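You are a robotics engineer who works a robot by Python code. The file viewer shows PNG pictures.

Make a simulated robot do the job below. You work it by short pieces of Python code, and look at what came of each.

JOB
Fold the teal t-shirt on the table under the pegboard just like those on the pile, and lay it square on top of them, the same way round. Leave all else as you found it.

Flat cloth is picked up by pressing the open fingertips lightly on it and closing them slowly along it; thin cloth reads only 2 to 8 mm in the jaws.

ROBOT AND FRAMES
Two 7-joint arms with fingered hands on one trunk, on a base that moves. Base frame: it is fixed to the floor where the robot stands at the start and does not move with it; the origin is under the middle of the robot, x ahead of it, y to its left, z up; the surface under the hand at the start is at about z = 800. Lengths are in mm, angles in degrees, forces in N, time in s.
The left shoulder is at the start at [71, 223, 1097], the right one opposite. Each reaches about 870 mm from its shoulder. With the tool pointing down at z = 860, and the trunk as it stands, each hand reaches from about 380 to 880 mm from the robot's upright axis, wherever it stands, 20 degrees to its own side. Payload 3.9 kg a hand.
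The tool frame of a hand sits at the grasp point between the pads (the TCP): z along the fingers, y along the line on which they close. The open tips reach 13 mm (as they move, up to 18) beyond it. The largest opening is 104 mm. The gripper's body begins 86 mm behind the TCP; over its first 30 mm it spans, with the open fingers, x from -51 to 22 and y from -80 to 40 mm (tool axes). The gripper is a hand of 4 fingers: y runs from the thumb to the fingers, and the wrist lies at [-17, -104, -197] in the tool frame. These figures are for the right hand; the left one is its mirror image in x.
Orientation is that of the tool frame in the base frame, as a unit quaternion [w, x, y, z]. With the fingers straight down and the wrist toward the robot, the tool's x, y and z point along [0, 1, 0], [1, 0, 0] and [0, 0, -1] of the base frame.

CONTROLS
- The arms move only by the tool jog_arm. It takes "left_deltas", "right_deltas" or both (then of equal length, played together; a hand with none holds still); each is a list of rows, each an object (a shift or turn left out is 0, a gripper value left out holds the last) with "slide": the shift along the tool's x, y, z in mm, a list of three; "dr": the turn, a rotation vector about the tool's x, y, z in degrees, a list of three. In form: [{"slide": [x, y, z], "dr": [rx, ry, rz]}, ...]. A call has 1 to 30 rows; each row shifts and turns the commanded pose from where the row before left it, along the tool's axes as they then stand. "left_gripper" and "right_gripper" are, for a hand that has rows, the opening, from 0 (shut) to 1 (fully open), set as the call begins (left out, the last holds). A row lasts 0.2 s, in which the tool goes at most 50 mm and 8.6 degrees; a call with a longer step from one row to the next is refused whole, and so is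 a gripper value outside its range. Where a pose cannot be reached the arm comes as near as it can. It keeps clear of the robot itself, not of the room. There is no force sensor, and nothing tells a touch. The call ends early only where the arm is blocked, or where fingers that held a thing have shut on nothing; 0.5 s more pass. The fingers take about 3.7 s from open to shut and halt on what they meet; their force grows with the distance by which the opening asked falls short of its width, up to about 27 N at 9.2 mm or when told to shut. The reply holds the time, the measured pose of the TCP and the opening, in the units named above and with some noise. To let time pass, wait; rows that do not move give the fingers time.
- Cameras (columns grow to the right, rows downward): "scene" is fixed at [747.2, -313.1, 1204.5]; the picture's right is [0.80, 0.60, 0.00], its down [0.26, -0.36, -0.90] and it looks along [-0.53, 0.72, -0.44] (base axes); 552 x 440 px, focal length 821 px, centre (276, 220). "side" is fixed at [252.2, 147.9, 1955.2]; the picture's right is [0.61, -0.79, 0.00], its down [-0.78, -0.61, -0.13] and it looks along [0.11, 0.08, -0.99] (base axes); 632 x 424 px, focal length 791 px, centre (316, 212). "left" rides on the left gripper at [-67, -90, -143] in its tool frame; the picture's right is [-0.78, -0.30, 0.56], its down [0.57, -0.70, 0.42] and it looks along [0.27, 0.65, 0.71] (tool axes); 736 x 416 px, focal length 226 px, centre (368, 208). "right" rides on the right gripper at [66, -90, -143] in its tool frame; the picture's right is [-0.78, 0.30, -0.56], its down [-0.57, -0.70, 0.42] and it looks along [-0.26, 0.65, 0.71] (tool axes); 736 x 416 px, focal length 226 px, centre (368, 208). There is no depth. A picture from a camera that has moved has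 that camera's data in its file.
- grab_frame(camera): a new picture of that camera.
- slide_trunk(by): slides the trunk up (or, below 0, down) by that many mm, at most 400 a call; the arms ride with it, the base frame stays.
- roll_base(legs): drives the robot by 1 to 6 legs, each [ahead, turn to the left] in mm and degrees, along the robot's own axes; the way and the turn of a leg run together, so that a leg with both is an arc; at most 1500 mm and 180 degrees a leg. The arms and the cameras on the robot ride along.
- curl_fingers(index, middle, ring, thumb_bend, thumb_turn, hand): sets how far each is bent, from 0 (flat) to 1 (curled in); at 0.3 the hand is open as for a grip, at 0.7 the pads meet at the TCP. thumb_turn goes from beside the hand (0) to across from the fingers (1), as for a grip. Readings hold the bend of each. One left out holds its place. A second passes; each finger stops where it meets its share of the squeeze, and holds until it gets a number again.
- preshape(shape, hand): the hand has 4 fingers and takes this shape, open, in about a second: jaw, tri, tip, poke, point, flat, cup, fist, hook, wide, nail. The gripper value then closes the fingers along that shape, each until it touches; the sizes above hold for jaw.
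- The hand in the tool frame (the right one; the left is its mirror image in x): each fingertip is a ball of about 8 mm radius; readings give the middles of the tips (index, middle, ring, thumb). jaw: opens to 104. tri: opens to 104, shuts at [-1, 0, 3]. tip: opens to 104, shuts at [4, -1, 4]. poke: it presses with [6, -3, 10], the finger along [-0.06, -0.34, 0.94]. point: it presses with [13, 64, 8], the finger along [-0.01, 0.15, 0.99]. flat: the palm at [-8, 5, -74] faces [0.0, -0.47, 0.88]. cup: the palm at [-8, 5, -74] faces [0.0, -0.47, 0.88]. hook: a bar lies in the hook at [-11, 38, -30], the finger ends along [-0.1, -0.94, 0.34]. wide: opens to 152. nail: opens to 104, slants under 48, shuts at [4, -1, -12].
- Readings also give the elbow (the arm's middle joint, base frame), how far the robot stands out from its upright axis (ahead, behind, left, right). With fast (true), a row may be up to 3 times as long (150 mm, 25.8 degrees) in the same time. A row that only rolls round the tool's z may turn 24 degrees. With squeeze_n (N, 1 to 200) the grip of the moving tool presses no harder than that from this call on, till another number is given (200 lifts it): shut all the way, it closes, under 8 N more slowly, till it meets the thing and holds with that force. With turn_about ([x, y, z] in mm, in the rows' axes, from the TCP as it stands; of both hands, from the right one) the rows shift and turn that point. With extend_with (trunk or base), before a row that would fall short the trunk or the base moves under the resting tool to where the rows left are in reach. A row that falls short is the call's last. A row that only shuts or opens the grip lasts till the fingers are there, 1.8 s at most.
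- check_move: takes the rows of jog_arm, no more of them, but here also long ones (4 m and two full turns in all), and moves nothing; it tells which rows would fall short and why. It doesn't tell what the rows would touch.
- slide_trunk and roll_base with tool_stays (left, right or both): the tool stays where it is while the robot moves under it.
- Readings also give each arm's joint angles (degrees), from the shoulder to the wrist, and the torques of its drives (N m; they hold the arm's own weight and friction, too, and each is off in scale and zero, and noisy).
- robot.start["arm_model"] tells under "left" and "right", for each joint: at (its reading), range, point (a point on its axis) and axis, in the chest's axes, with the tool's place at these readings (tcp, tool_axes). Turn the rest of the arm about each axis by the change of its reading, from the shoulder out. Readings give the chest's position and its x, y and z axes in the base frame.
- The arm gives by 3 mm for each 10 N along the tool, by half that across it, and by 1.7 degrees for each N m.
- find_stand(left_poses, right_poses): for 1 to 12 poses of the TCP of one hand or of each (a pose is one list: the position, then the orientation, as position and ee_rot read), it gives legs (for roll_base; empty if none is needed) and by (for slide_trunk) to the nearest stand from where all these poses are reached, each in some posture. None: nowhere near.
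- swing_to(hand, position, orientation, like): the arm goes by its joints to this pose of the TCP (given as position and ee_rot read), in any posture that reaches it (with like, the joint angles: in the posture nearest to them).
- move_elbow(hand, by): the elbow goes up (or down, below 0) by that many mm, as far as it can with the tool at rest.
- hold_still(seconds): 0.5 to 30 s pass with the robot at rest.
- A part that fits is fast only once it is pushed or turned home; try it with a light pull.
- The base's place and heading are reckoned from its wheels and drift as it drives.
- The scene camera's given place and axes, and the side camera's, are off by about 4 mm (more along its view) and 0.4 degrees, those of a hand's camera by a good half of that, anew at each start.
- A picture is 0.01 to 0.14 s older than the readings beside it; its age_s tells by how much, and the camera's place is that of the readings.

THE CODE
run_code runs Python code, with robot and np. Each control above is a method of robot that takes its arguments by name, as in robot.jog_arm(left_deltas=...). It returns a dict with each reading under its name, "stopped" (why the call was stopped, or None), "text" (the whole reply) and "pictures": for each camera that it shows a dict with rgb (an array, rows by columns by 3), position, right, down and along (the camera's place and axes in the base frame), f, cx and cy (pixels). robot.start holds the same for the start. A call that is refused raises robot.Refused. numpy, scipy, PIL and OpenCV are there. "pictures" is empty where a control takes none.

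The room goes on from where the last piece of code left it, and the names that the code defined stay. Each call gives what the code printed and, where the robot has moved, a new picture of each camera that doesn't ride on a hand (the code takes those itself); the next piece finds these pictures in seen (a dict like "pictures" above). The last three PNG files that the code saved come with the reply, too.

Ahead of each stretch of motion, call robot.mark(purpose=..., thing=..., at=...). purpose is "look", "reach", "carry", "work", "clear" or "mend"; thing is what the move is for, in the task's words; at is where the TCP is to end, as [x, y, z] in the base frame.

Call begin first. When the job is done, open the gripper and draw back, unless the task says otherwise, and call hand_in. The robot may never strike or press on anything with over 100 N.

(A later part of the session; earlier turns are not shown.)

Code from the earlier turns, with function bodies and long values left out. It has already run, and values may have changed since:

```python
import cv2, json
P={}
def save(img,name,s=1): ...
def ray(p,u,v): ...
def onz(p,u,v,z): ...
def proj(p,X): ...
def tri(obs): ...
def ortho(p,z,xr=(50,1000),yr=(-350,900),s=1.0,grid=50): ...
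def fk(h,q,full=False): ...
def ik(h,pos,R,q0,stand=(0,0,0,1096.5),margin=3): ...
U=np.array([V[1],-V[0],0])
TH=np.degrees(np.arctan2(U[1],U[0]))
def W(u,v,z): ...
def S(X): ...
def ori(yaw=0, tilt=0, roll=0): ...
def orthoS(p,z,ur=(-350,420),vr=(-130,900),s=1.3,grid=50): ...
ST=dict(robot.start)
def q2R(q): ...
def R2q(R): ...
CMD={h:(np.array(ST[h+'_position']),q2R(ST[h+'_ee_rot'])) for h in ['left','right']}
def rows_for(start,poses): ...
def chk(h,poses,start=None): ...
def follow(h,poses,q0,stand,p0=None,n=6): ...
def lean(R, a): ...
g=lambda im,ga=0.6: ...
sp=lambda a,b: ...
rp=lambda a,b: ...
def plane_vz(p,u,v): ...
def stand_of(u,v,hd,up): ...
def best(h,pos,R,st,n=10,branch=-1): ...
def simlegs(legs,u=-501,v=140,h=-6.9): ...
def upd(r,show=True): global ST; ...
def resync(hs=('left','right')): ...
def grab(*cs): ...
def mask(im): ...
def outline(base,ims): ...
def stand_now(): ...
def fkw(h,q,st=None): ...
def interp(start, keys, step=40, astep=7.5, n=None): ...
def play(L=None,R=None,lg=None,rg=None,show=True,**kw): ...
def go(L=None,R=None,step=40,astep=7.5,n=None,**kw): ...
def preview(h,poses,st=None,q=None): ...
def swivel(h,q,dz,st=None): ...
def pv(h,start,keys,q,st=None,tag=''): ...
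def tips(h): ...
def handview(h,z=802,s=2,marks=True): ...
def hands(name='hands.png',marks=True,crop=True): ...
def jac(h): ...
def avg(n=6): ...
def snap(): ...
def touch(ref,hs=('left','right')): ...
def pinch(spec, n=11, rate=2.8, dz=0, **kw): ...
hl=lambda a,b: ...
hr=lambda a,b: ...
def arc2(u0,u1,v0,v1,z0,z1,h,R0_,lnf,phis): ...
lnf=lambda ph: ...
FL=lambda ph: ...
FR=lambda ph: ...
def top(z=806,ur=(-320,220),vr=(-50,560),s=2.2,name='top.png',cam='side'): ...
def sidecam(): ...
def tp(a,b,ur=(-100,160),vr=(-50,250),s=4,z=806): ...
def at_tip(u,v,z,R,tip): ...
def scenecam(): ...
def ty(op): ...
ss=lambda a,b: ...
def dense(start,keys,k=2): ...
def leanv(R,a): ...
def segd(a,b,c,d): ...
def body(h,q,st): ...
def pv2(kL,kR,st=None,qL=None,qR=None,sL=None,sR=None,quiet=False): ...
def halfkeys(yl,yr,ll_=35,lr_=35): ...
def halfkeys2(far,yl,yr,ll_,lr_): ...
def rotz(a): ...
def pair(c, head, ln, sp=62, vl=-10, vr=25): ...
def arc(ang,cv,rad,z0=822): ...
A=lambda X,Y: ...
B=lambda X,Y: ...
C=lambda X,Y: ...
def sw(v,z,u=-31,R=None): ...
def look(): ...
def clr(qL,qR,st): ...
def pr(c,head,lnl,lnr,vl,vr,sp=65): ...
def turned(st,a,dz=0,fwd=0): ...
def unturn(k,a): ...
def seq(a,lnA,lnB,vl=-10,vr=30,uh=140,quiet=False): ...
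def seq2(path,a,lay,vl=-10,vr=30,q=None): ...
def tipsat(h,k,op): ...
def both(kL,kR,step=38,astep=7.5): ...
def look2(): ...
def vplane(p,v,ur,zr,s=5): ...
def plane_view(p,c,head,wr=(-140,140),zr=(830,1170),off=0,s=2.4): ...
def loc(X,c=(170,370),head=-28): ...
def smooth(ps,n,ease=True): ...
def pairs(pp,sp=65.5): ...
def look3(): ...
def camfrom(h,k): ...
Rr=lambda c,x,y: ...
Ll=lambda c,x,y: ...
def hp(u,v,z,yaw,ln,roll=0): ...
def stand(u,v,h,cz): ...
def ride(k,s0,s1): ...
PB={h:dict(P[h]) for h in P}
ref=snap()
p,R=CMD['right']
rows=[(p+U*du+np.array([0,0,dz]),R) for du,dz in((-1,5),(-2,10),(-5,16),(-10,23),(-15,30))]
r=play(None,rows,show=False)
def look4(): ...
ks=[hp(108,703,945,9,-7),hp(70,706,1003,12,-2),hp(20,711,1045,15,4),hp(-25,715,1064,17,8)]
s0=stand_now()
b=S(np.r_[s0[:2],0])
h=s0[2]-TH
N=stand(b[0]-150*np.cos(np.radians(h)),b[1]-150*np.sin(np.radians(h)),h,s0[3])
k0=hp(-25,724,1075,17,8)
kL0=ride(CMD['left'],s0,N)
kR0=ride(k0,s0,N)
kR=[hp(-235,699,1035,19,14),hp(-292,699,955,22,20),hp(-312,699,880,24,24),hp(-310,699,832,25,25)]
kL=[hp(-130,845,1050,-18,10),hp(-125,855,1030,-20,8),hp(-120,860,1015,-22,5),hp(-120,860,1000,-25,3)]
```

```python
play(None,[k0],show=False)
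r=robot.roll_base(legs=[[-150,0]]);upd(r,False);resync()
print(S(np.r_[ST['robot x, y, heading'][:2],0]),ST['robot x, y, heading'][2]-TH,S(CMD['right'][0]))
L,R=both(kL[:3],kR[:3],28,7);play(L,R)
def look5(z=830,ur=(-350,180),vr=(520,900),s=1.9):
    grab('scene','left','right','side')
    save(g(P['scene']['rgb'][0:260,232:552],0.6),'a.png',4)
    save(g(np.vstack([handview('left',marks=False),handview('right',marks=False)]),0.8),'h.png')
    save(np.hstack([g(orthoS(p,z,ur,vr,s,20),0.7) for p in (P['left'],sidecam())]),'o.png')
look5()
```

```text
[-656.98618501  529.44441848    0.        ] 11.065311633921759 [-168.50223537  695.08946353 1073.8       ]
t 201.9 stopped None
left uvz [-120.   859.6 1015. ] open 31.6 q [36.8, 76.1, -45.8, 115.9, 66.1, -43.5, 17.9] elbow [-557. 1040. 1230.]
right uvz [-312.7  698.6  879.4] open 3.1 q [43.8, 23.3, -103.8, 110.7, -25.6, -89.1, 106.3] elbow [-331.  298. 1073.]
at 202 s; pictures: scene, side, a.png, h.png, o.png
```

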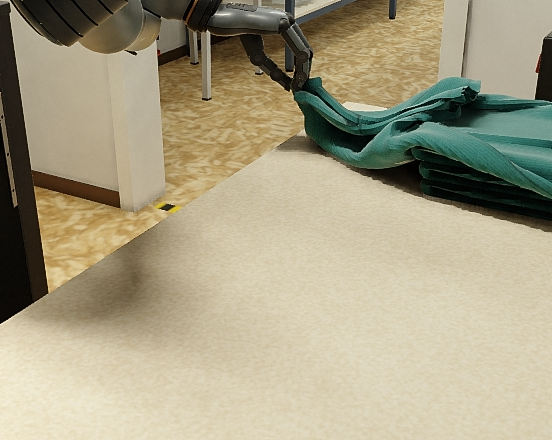

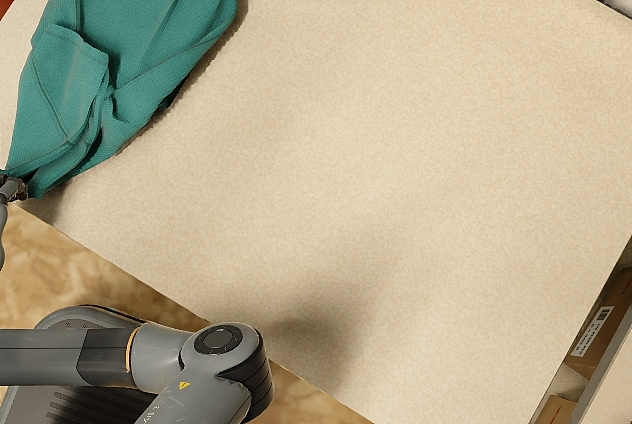

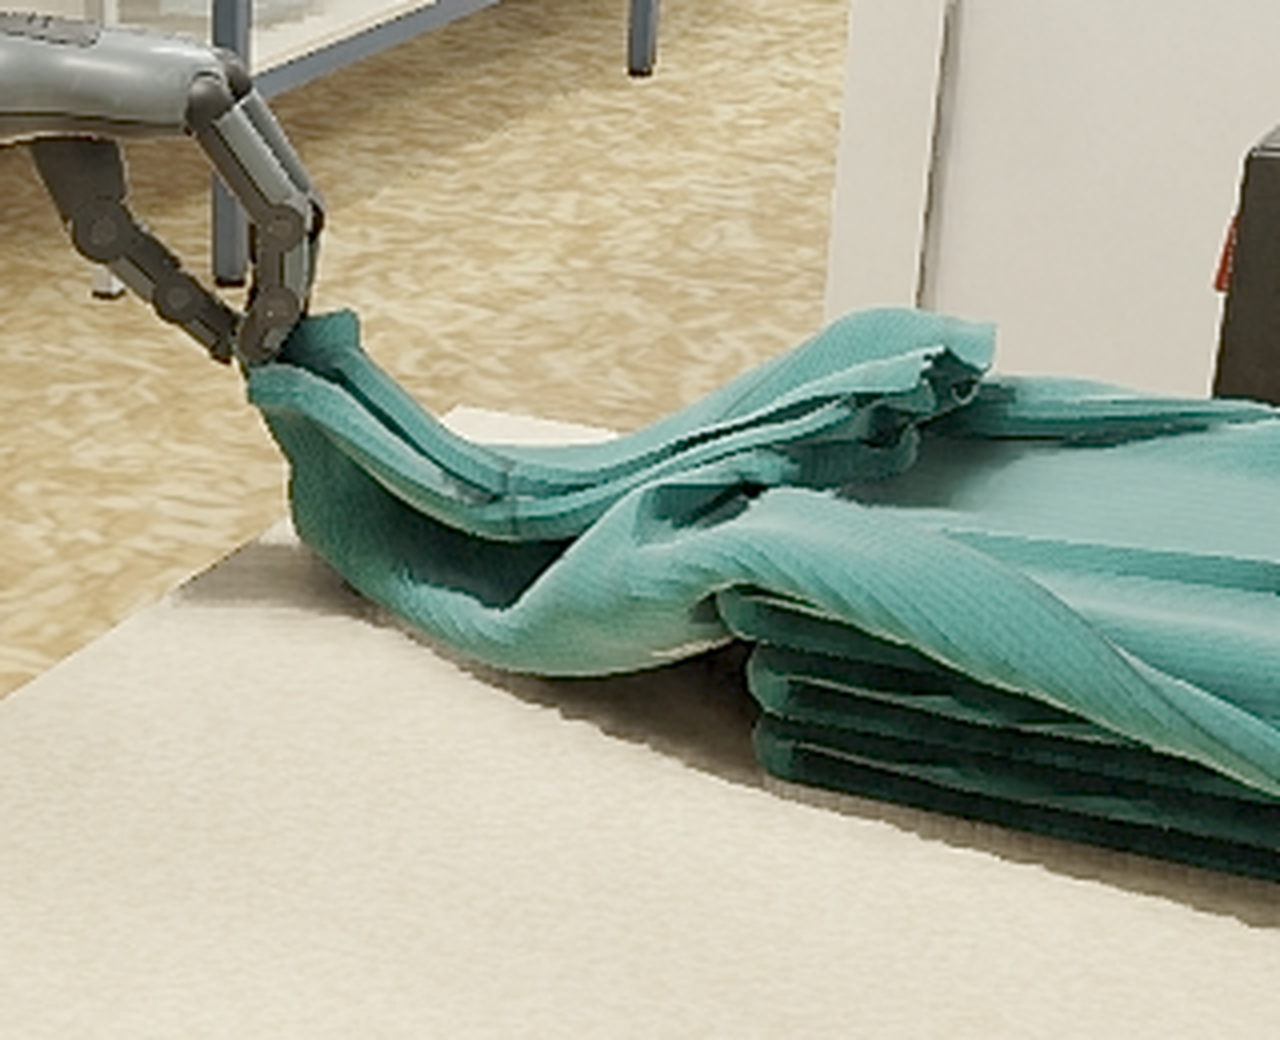

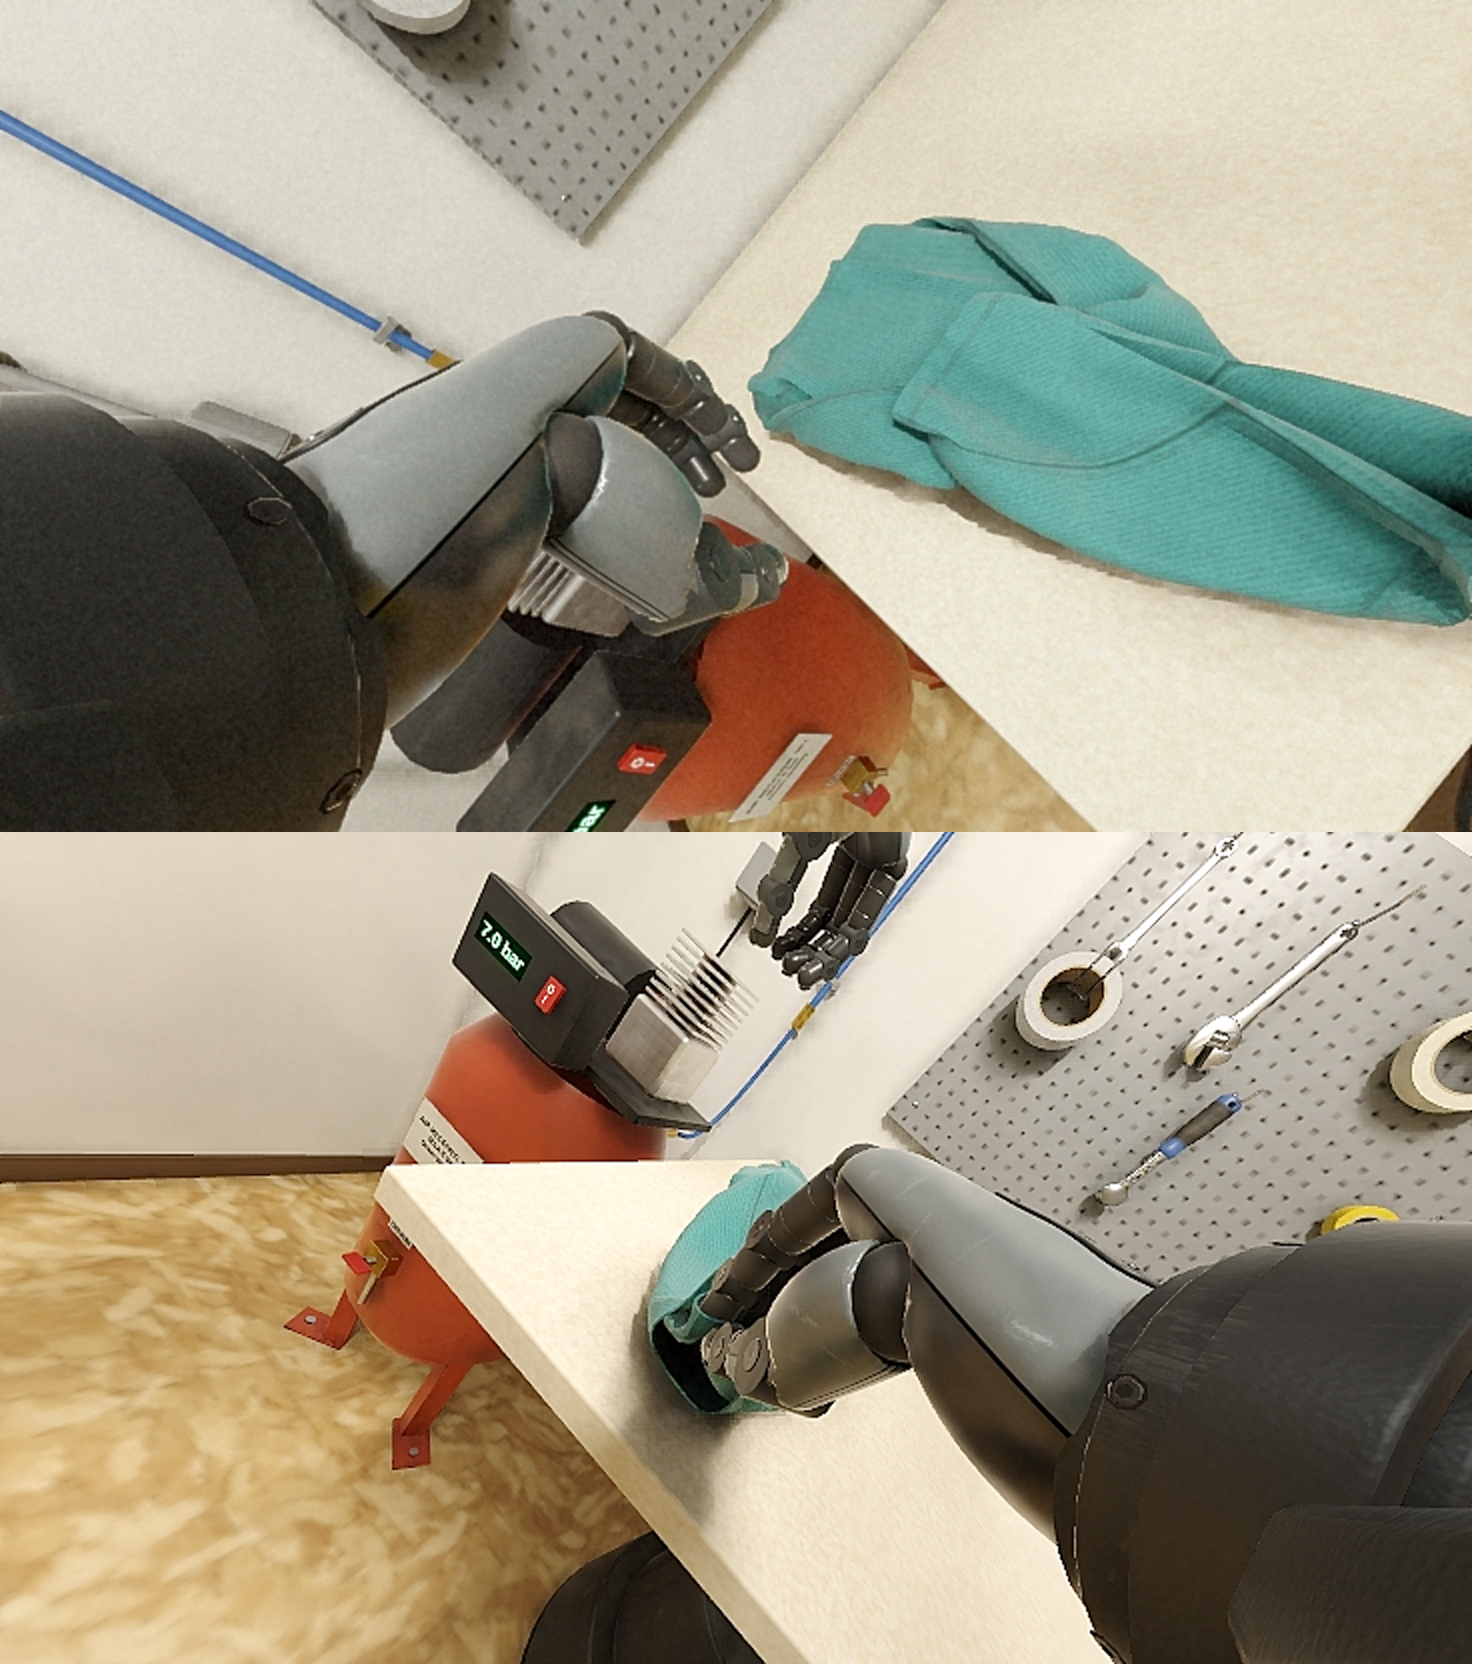

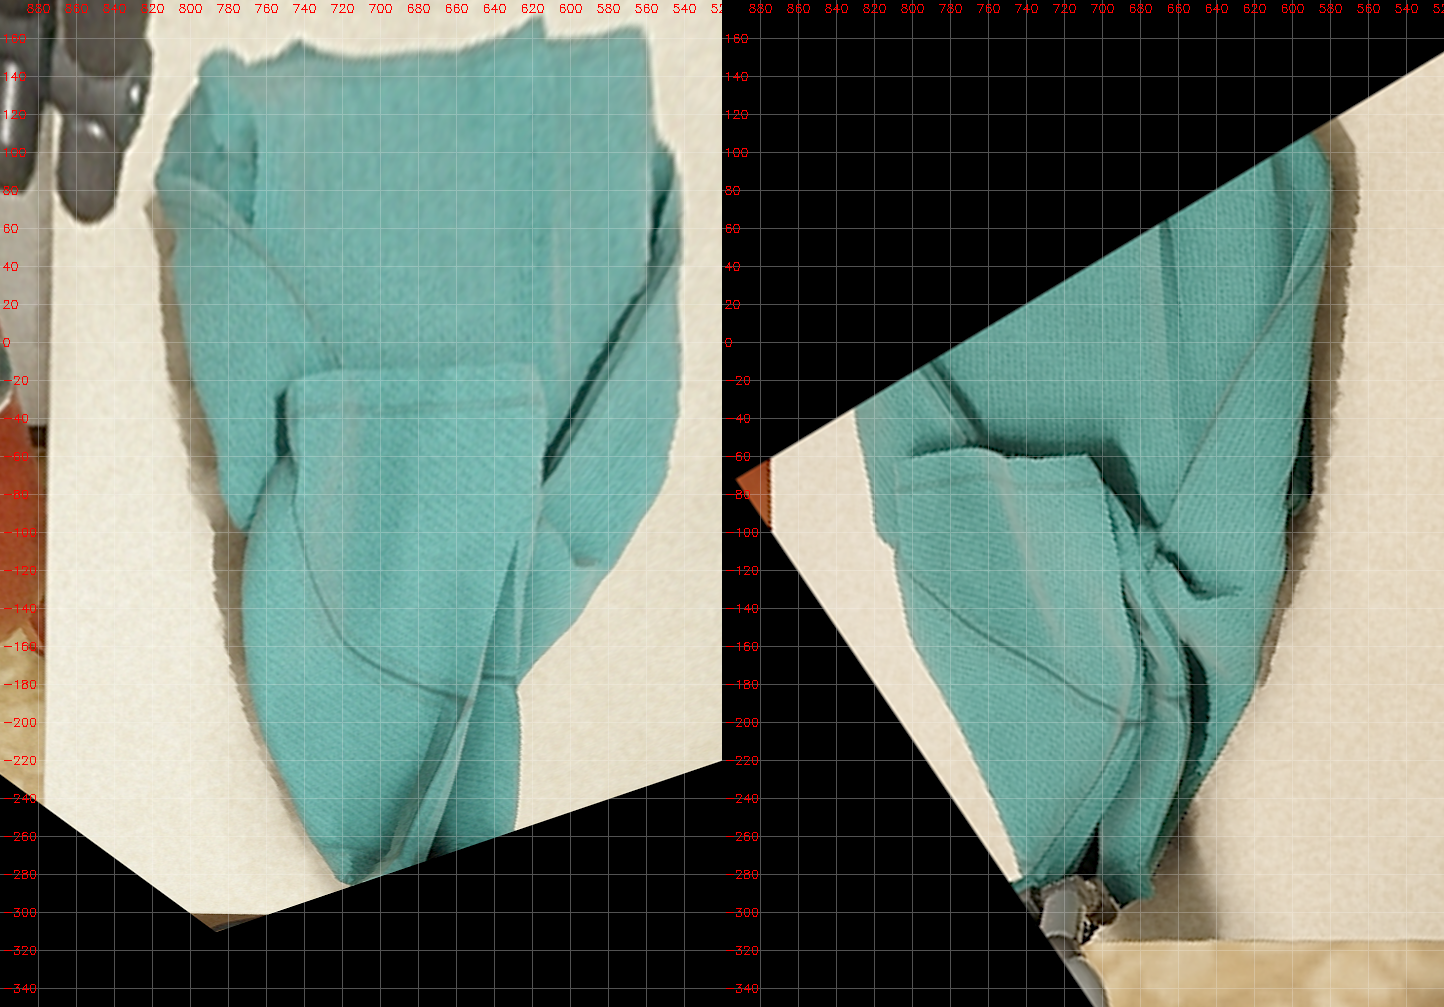

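```python
play(None,dense(CMD['right'],[hp(-316,700,850,24,24),hp(-316,701,830,24,24)],2),show=False)
rows=[hp(-317,701,831,24,24),hp(-319,701,834,24,24),hp(-322,701,842,24,24),hp(-324,700,858,24,22)]
k=[hp(-300,670,925,32,10),hp(-245,610,965,48,0)]
pv('right',rows[-1],k,np.array(ST['right_joint angles']))
play(None,rows+interp(rows[-1],k,32,7),rg=0.3)
look5()
```

```text
[-300.  670.  925.] elbow [-301  253 1121] min v 253 max v 286 err 0 margin 16 j 4
 [-245.  610.  965.] elbow [-292  176 1218] min v 176 max v 230 err 0 margin 8 j 4
t 206.3 stopped None
left uvz [-119.8  859.5 1014.8] open 31.6 q [36.8, 76.1, -45.8, 115.8, 66.0, -43.5, 17.9] elbow [-557. 1040. 1229.]
right uvz [-244.6  609.8  965.3] open 30.5 q [59.2, 58.0, -86.7, 135.7, 25.3, -59.8, 69.3] elbow [-293.  175. 1216.]
at 206 s; pictures: scene, side, a.png, h.png, o.png
```

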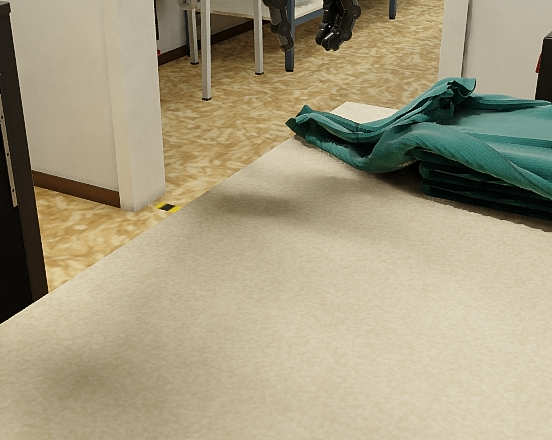

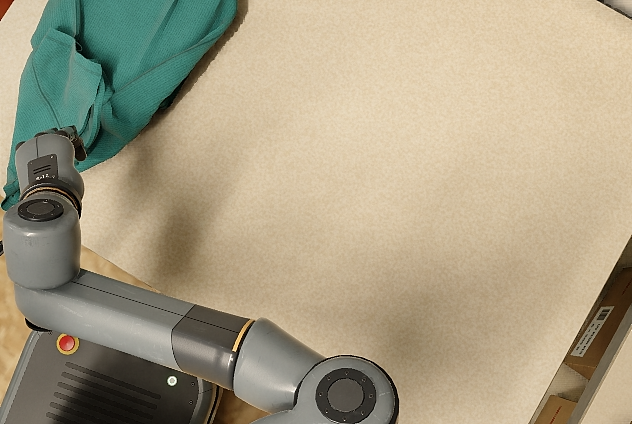

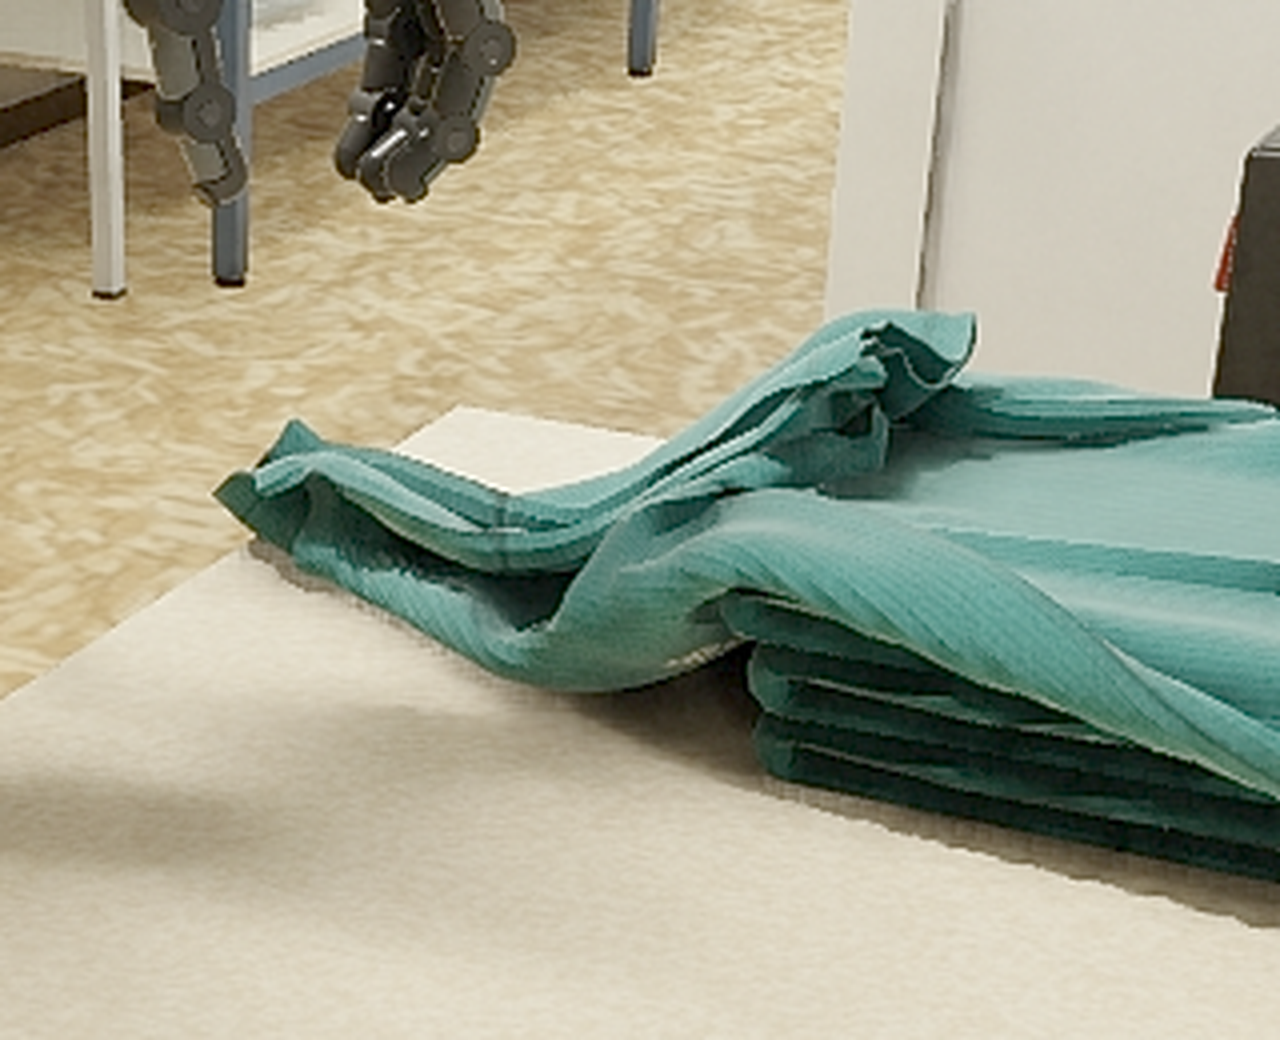

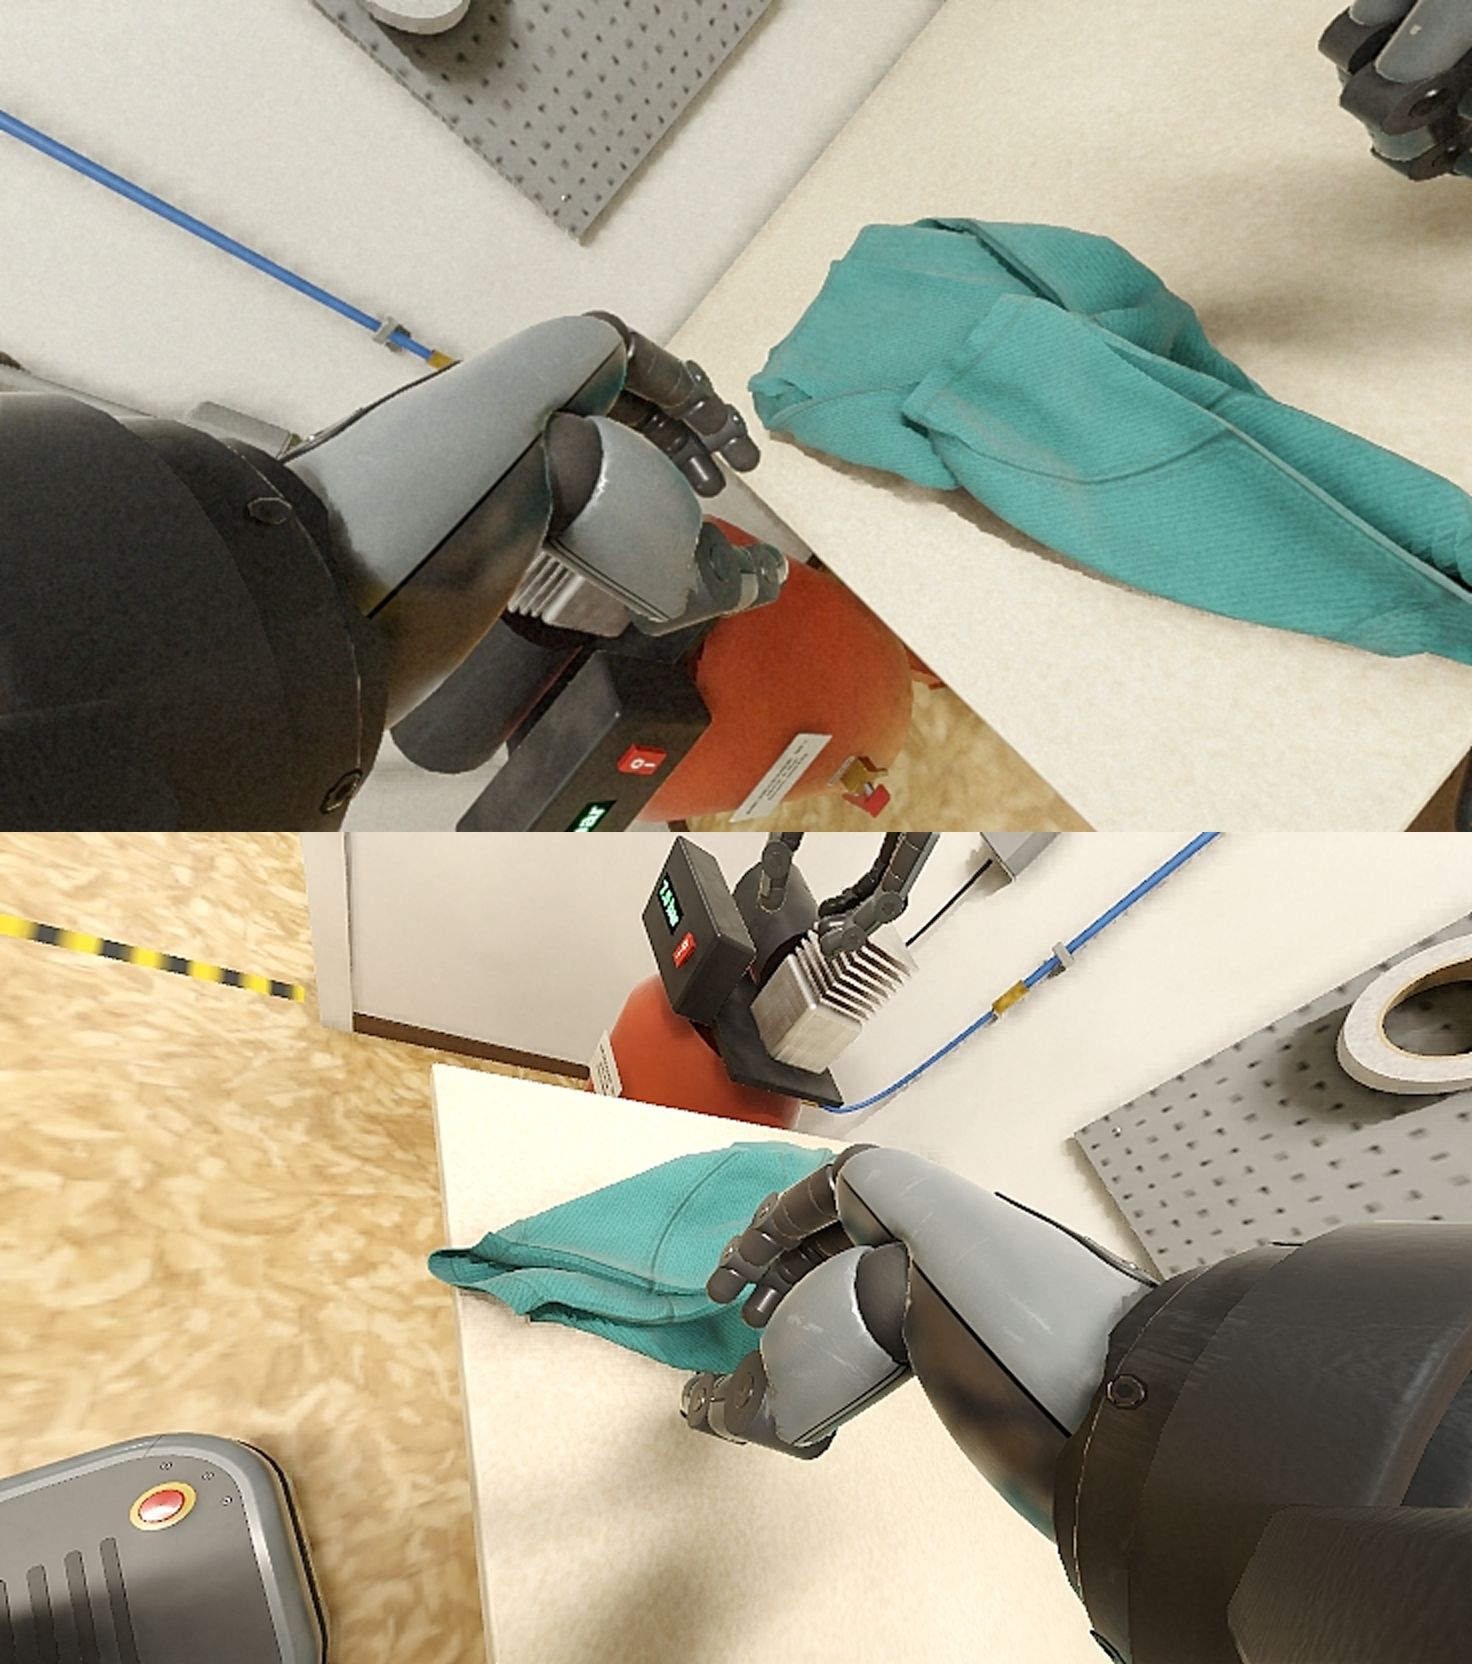

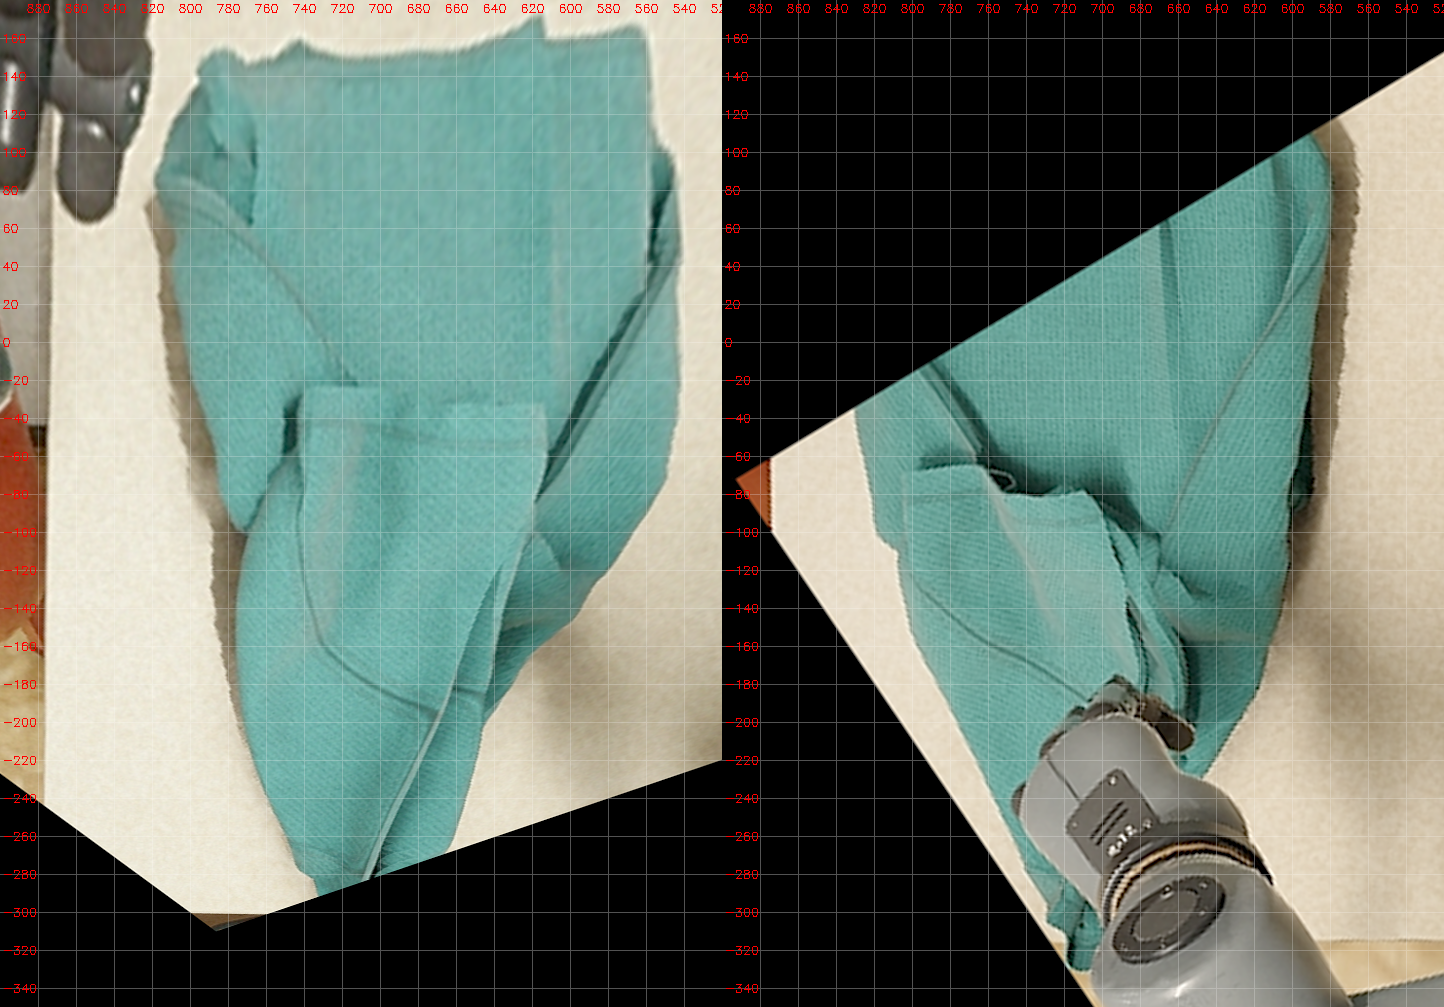

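```python
save(g(orthoS(robot.start['pictures']['side'],803,(-320,300),(-20,540),1.7,20),0.8),'s.png')
a=cv2.resize(g(P['side']['rgb'][0:150,0:170],0.6),None,fx=6,fy=6,interpolation=cv2.INTER_CUBIC)
b=cv2.resize(g(P['scene']['rgb'][60:160,390:500],0.6),None,fx=9,fy=9,interpolation=cv2.INTER_CUBIC)
save(np.hstack([a,b]),'a.png')
save(g(P['left']['rgb'][90:350,360:736],0.8),'l.png',4.5)
print(S(P['left']['position']).round(),S(P['right']['position']).round())
```

```text
[-239.  837. 1150.] [-355.  586. 1109.]
at 206 s; pictures: s.png, l.png
```

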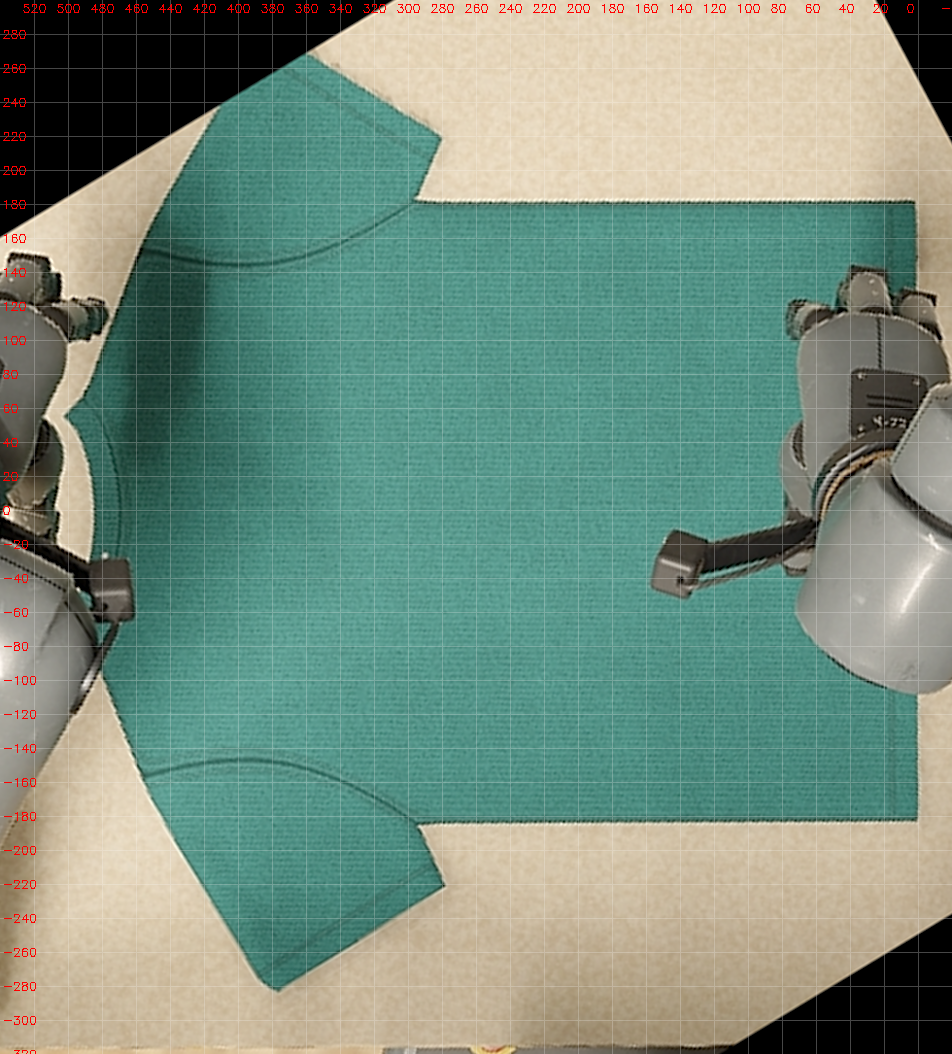

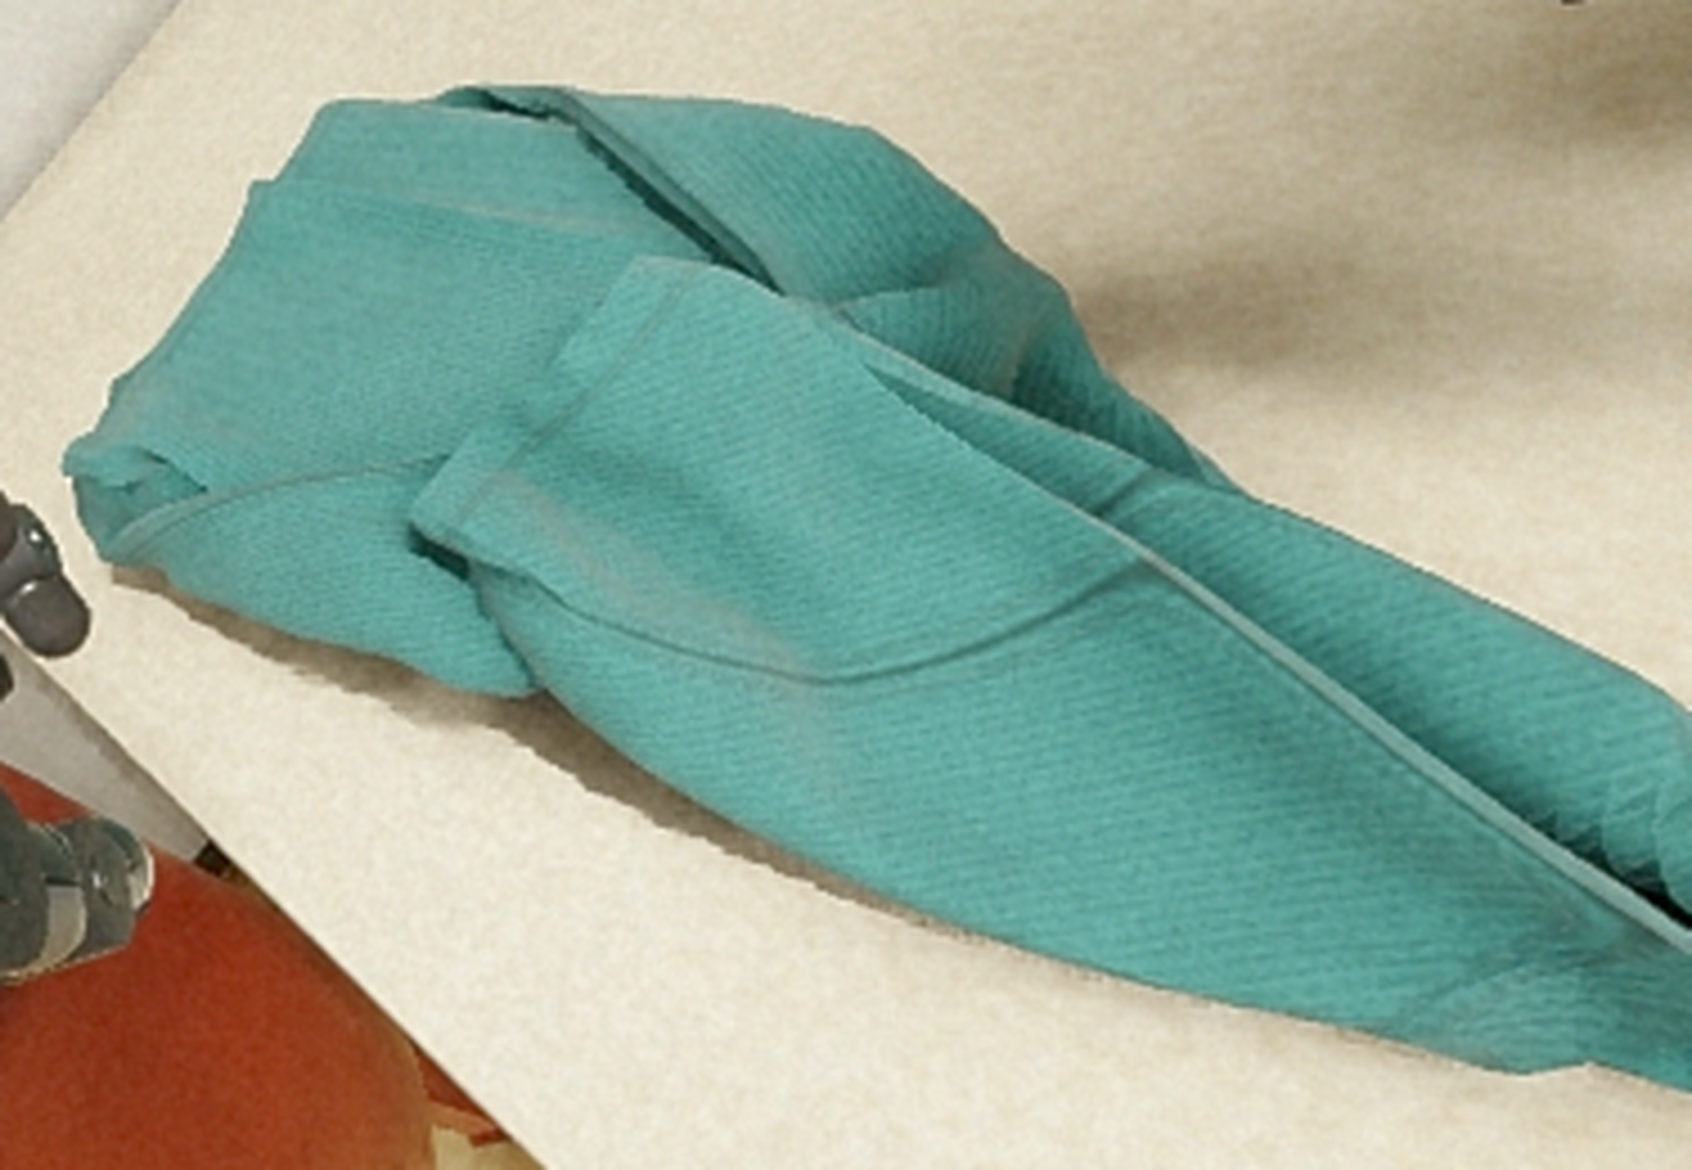

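```python
look5(860)
print({k:v for k,v in ST.items() if k not in ('pictures','text')})
```

```text
{'stopped': None, 't': 206.3, 'left_position': [292.7, 760.1, 1014.8], 'left_ee_rot': [0.035, 0.794, 0.606, 0.026], 'left_opening': 31.6, 'left_shape': 'jaw', 'left_bend': [0.58, 0.58, 0.58, 0.58, 1.0], 'left_fingertips': [[-9.1, 23.6, 4.3], [10.5, 22.8, 4.3], [30.9, 23.3, 0.4], [-0.1, -24.9, 2.7]], 'left_joint angles': [36.8, 76.1, -45.8, 115.8, 66.0, -43.5, 17.9], 'left_joint torques': [14.24, 7.76, 6.27, 2.3, -1.05, 0.92, 0.03], 'left_elbow': [-163.2, 887.1, 1229.1], 'right_position': [198.5, 497.4, 965.3], 'right_ee_rot': [0.001, 0.3, 0.954, 0.001], 'right_opening': 30.5, 'right_shape': 'jaw', 'right_bend': [0.58, 0.58, 0.59, 0.59, 1.0], 'right_fingertips': [[8.8, 23.4, 3.6], [-9.8, 23.7, 3.7], [-30.6, 22.8, -0.4], [0.6, -25.2, 2.9]], 'right_joint angles': [59.2, 58.0, -86.7, 135.7, 25.3, -59.8, 69.3], 'right_joint torques': [15.65, 3.06, 7.4, 3.21, -1.56, 0.71, 0.1], 'right_elbow': [202.2, 60.1, 1215.9], 'trunk travel left (down, up)': [-725.0, 215.0], 'robot x, y, heading': [-201.4, 368.5, 17.9], 'stands out': [660.0, 240.0, 560.0, 490.0], 'chest position': [-204.1, 364.7, 1271.8], 'chest axes': [[0.952, 0.306, -0.0002], [-0.306, 0.952, 0.0001], [0.0002, -0.0001, 1.0]], 'arm_model': {'left': {'at': [1.58, 52.35, 21.7, 134.32, 54.86, -97.31, 23.87], 'range': [[-66.0, 170.0], [-23.0, 147.0], [-147.0, 147.0], [2.0, 144.0], [-164.0, 164.0], [-115.0, 115.0], [-172.0, 172.0]], 'point': [[69.8, 153.4, 0.1], [70.4, 222.9, 0.1], [72.4, 291.6, -52.8], [104.4, 458.4, -166.9], [194.4, 436.5, -102.1], [363.4, 400.9, 64.3], [396.8, 400.8, 20.6]], 'axis': [[0.0, -0.9553, -0.2956], [0.9996, -0.0081, 0.0265], [-0.0226, -0.7918, 0.6104], [0.3844, -0.5705, -0.7258], [-0.6444, 0.3971,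 -0.6535], [-0.3193, -0.9163, -0.2419], [-0.6072, 0.0018, 0.7945]], 'slides': [False, False, False, False, False, False, False], 'tcp': [469.2, 383.5, -131.5], 'tool_axes': [[-0.0025, 1.0, -0.0042], [1.0, 0.0025, 0.0068], [0.0068, -0.0042, -1.0]]}, 'right': {'at': [83.73, 48.5, -58.41, 108.73, -117.99, 92.45, -106.33], 'range': [[-66.0, 170.0], [-23.0, 147.0], [-147.0, 147.0], [2.0, 144.0], [-164.0, 164.0], [-115.0, 115.0], [-172.0, 172.0]], 'point': [[69.8, -153.7, 0.1], [90.2, -217.8, 17.5], [163.9, -263.2, 23.1], [350.6, -344.5, 43.2], [401.0, -246.7, 69.5], [399.6, -7.2, 81.1], [432.6, -7.1, 37.1]], 'axis': [[0.0, -0.9554, 0.2954], [-0.1091, -0.2936, -0.9497], [0.8492, -0.5241, 0.0645], [-0.1778, -0.1687, 0.9695], [0.1982, 0.9589, 0.2031], [-0.7678, 0.2807, -0.576], [0.6003, 0.0008, -0.7998]], 'slides': [False, False, False, False, False, False, False], 'tcp': [503.7, 9.8, -115.6], 'tool_axes': [[-0.0008, 1.0, 0.0004], [1.0, 0.0008, -0.0019], [-0.0019, 0.0004, -1.0]]}}, 'taken': '', 'stopped (right hand)': 'the arm was blocked; the commanded pose is now the measured one', 'right hand out of reach, approached as far as the arm can': 'row 1', "right joints allow a turn about the tool's z of": [100.0, -50.0], "left joints allow a turn about the tool's z of": [180.0, -150.0]}
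at 206 s; pictures: a.png, h.png, o.png
```

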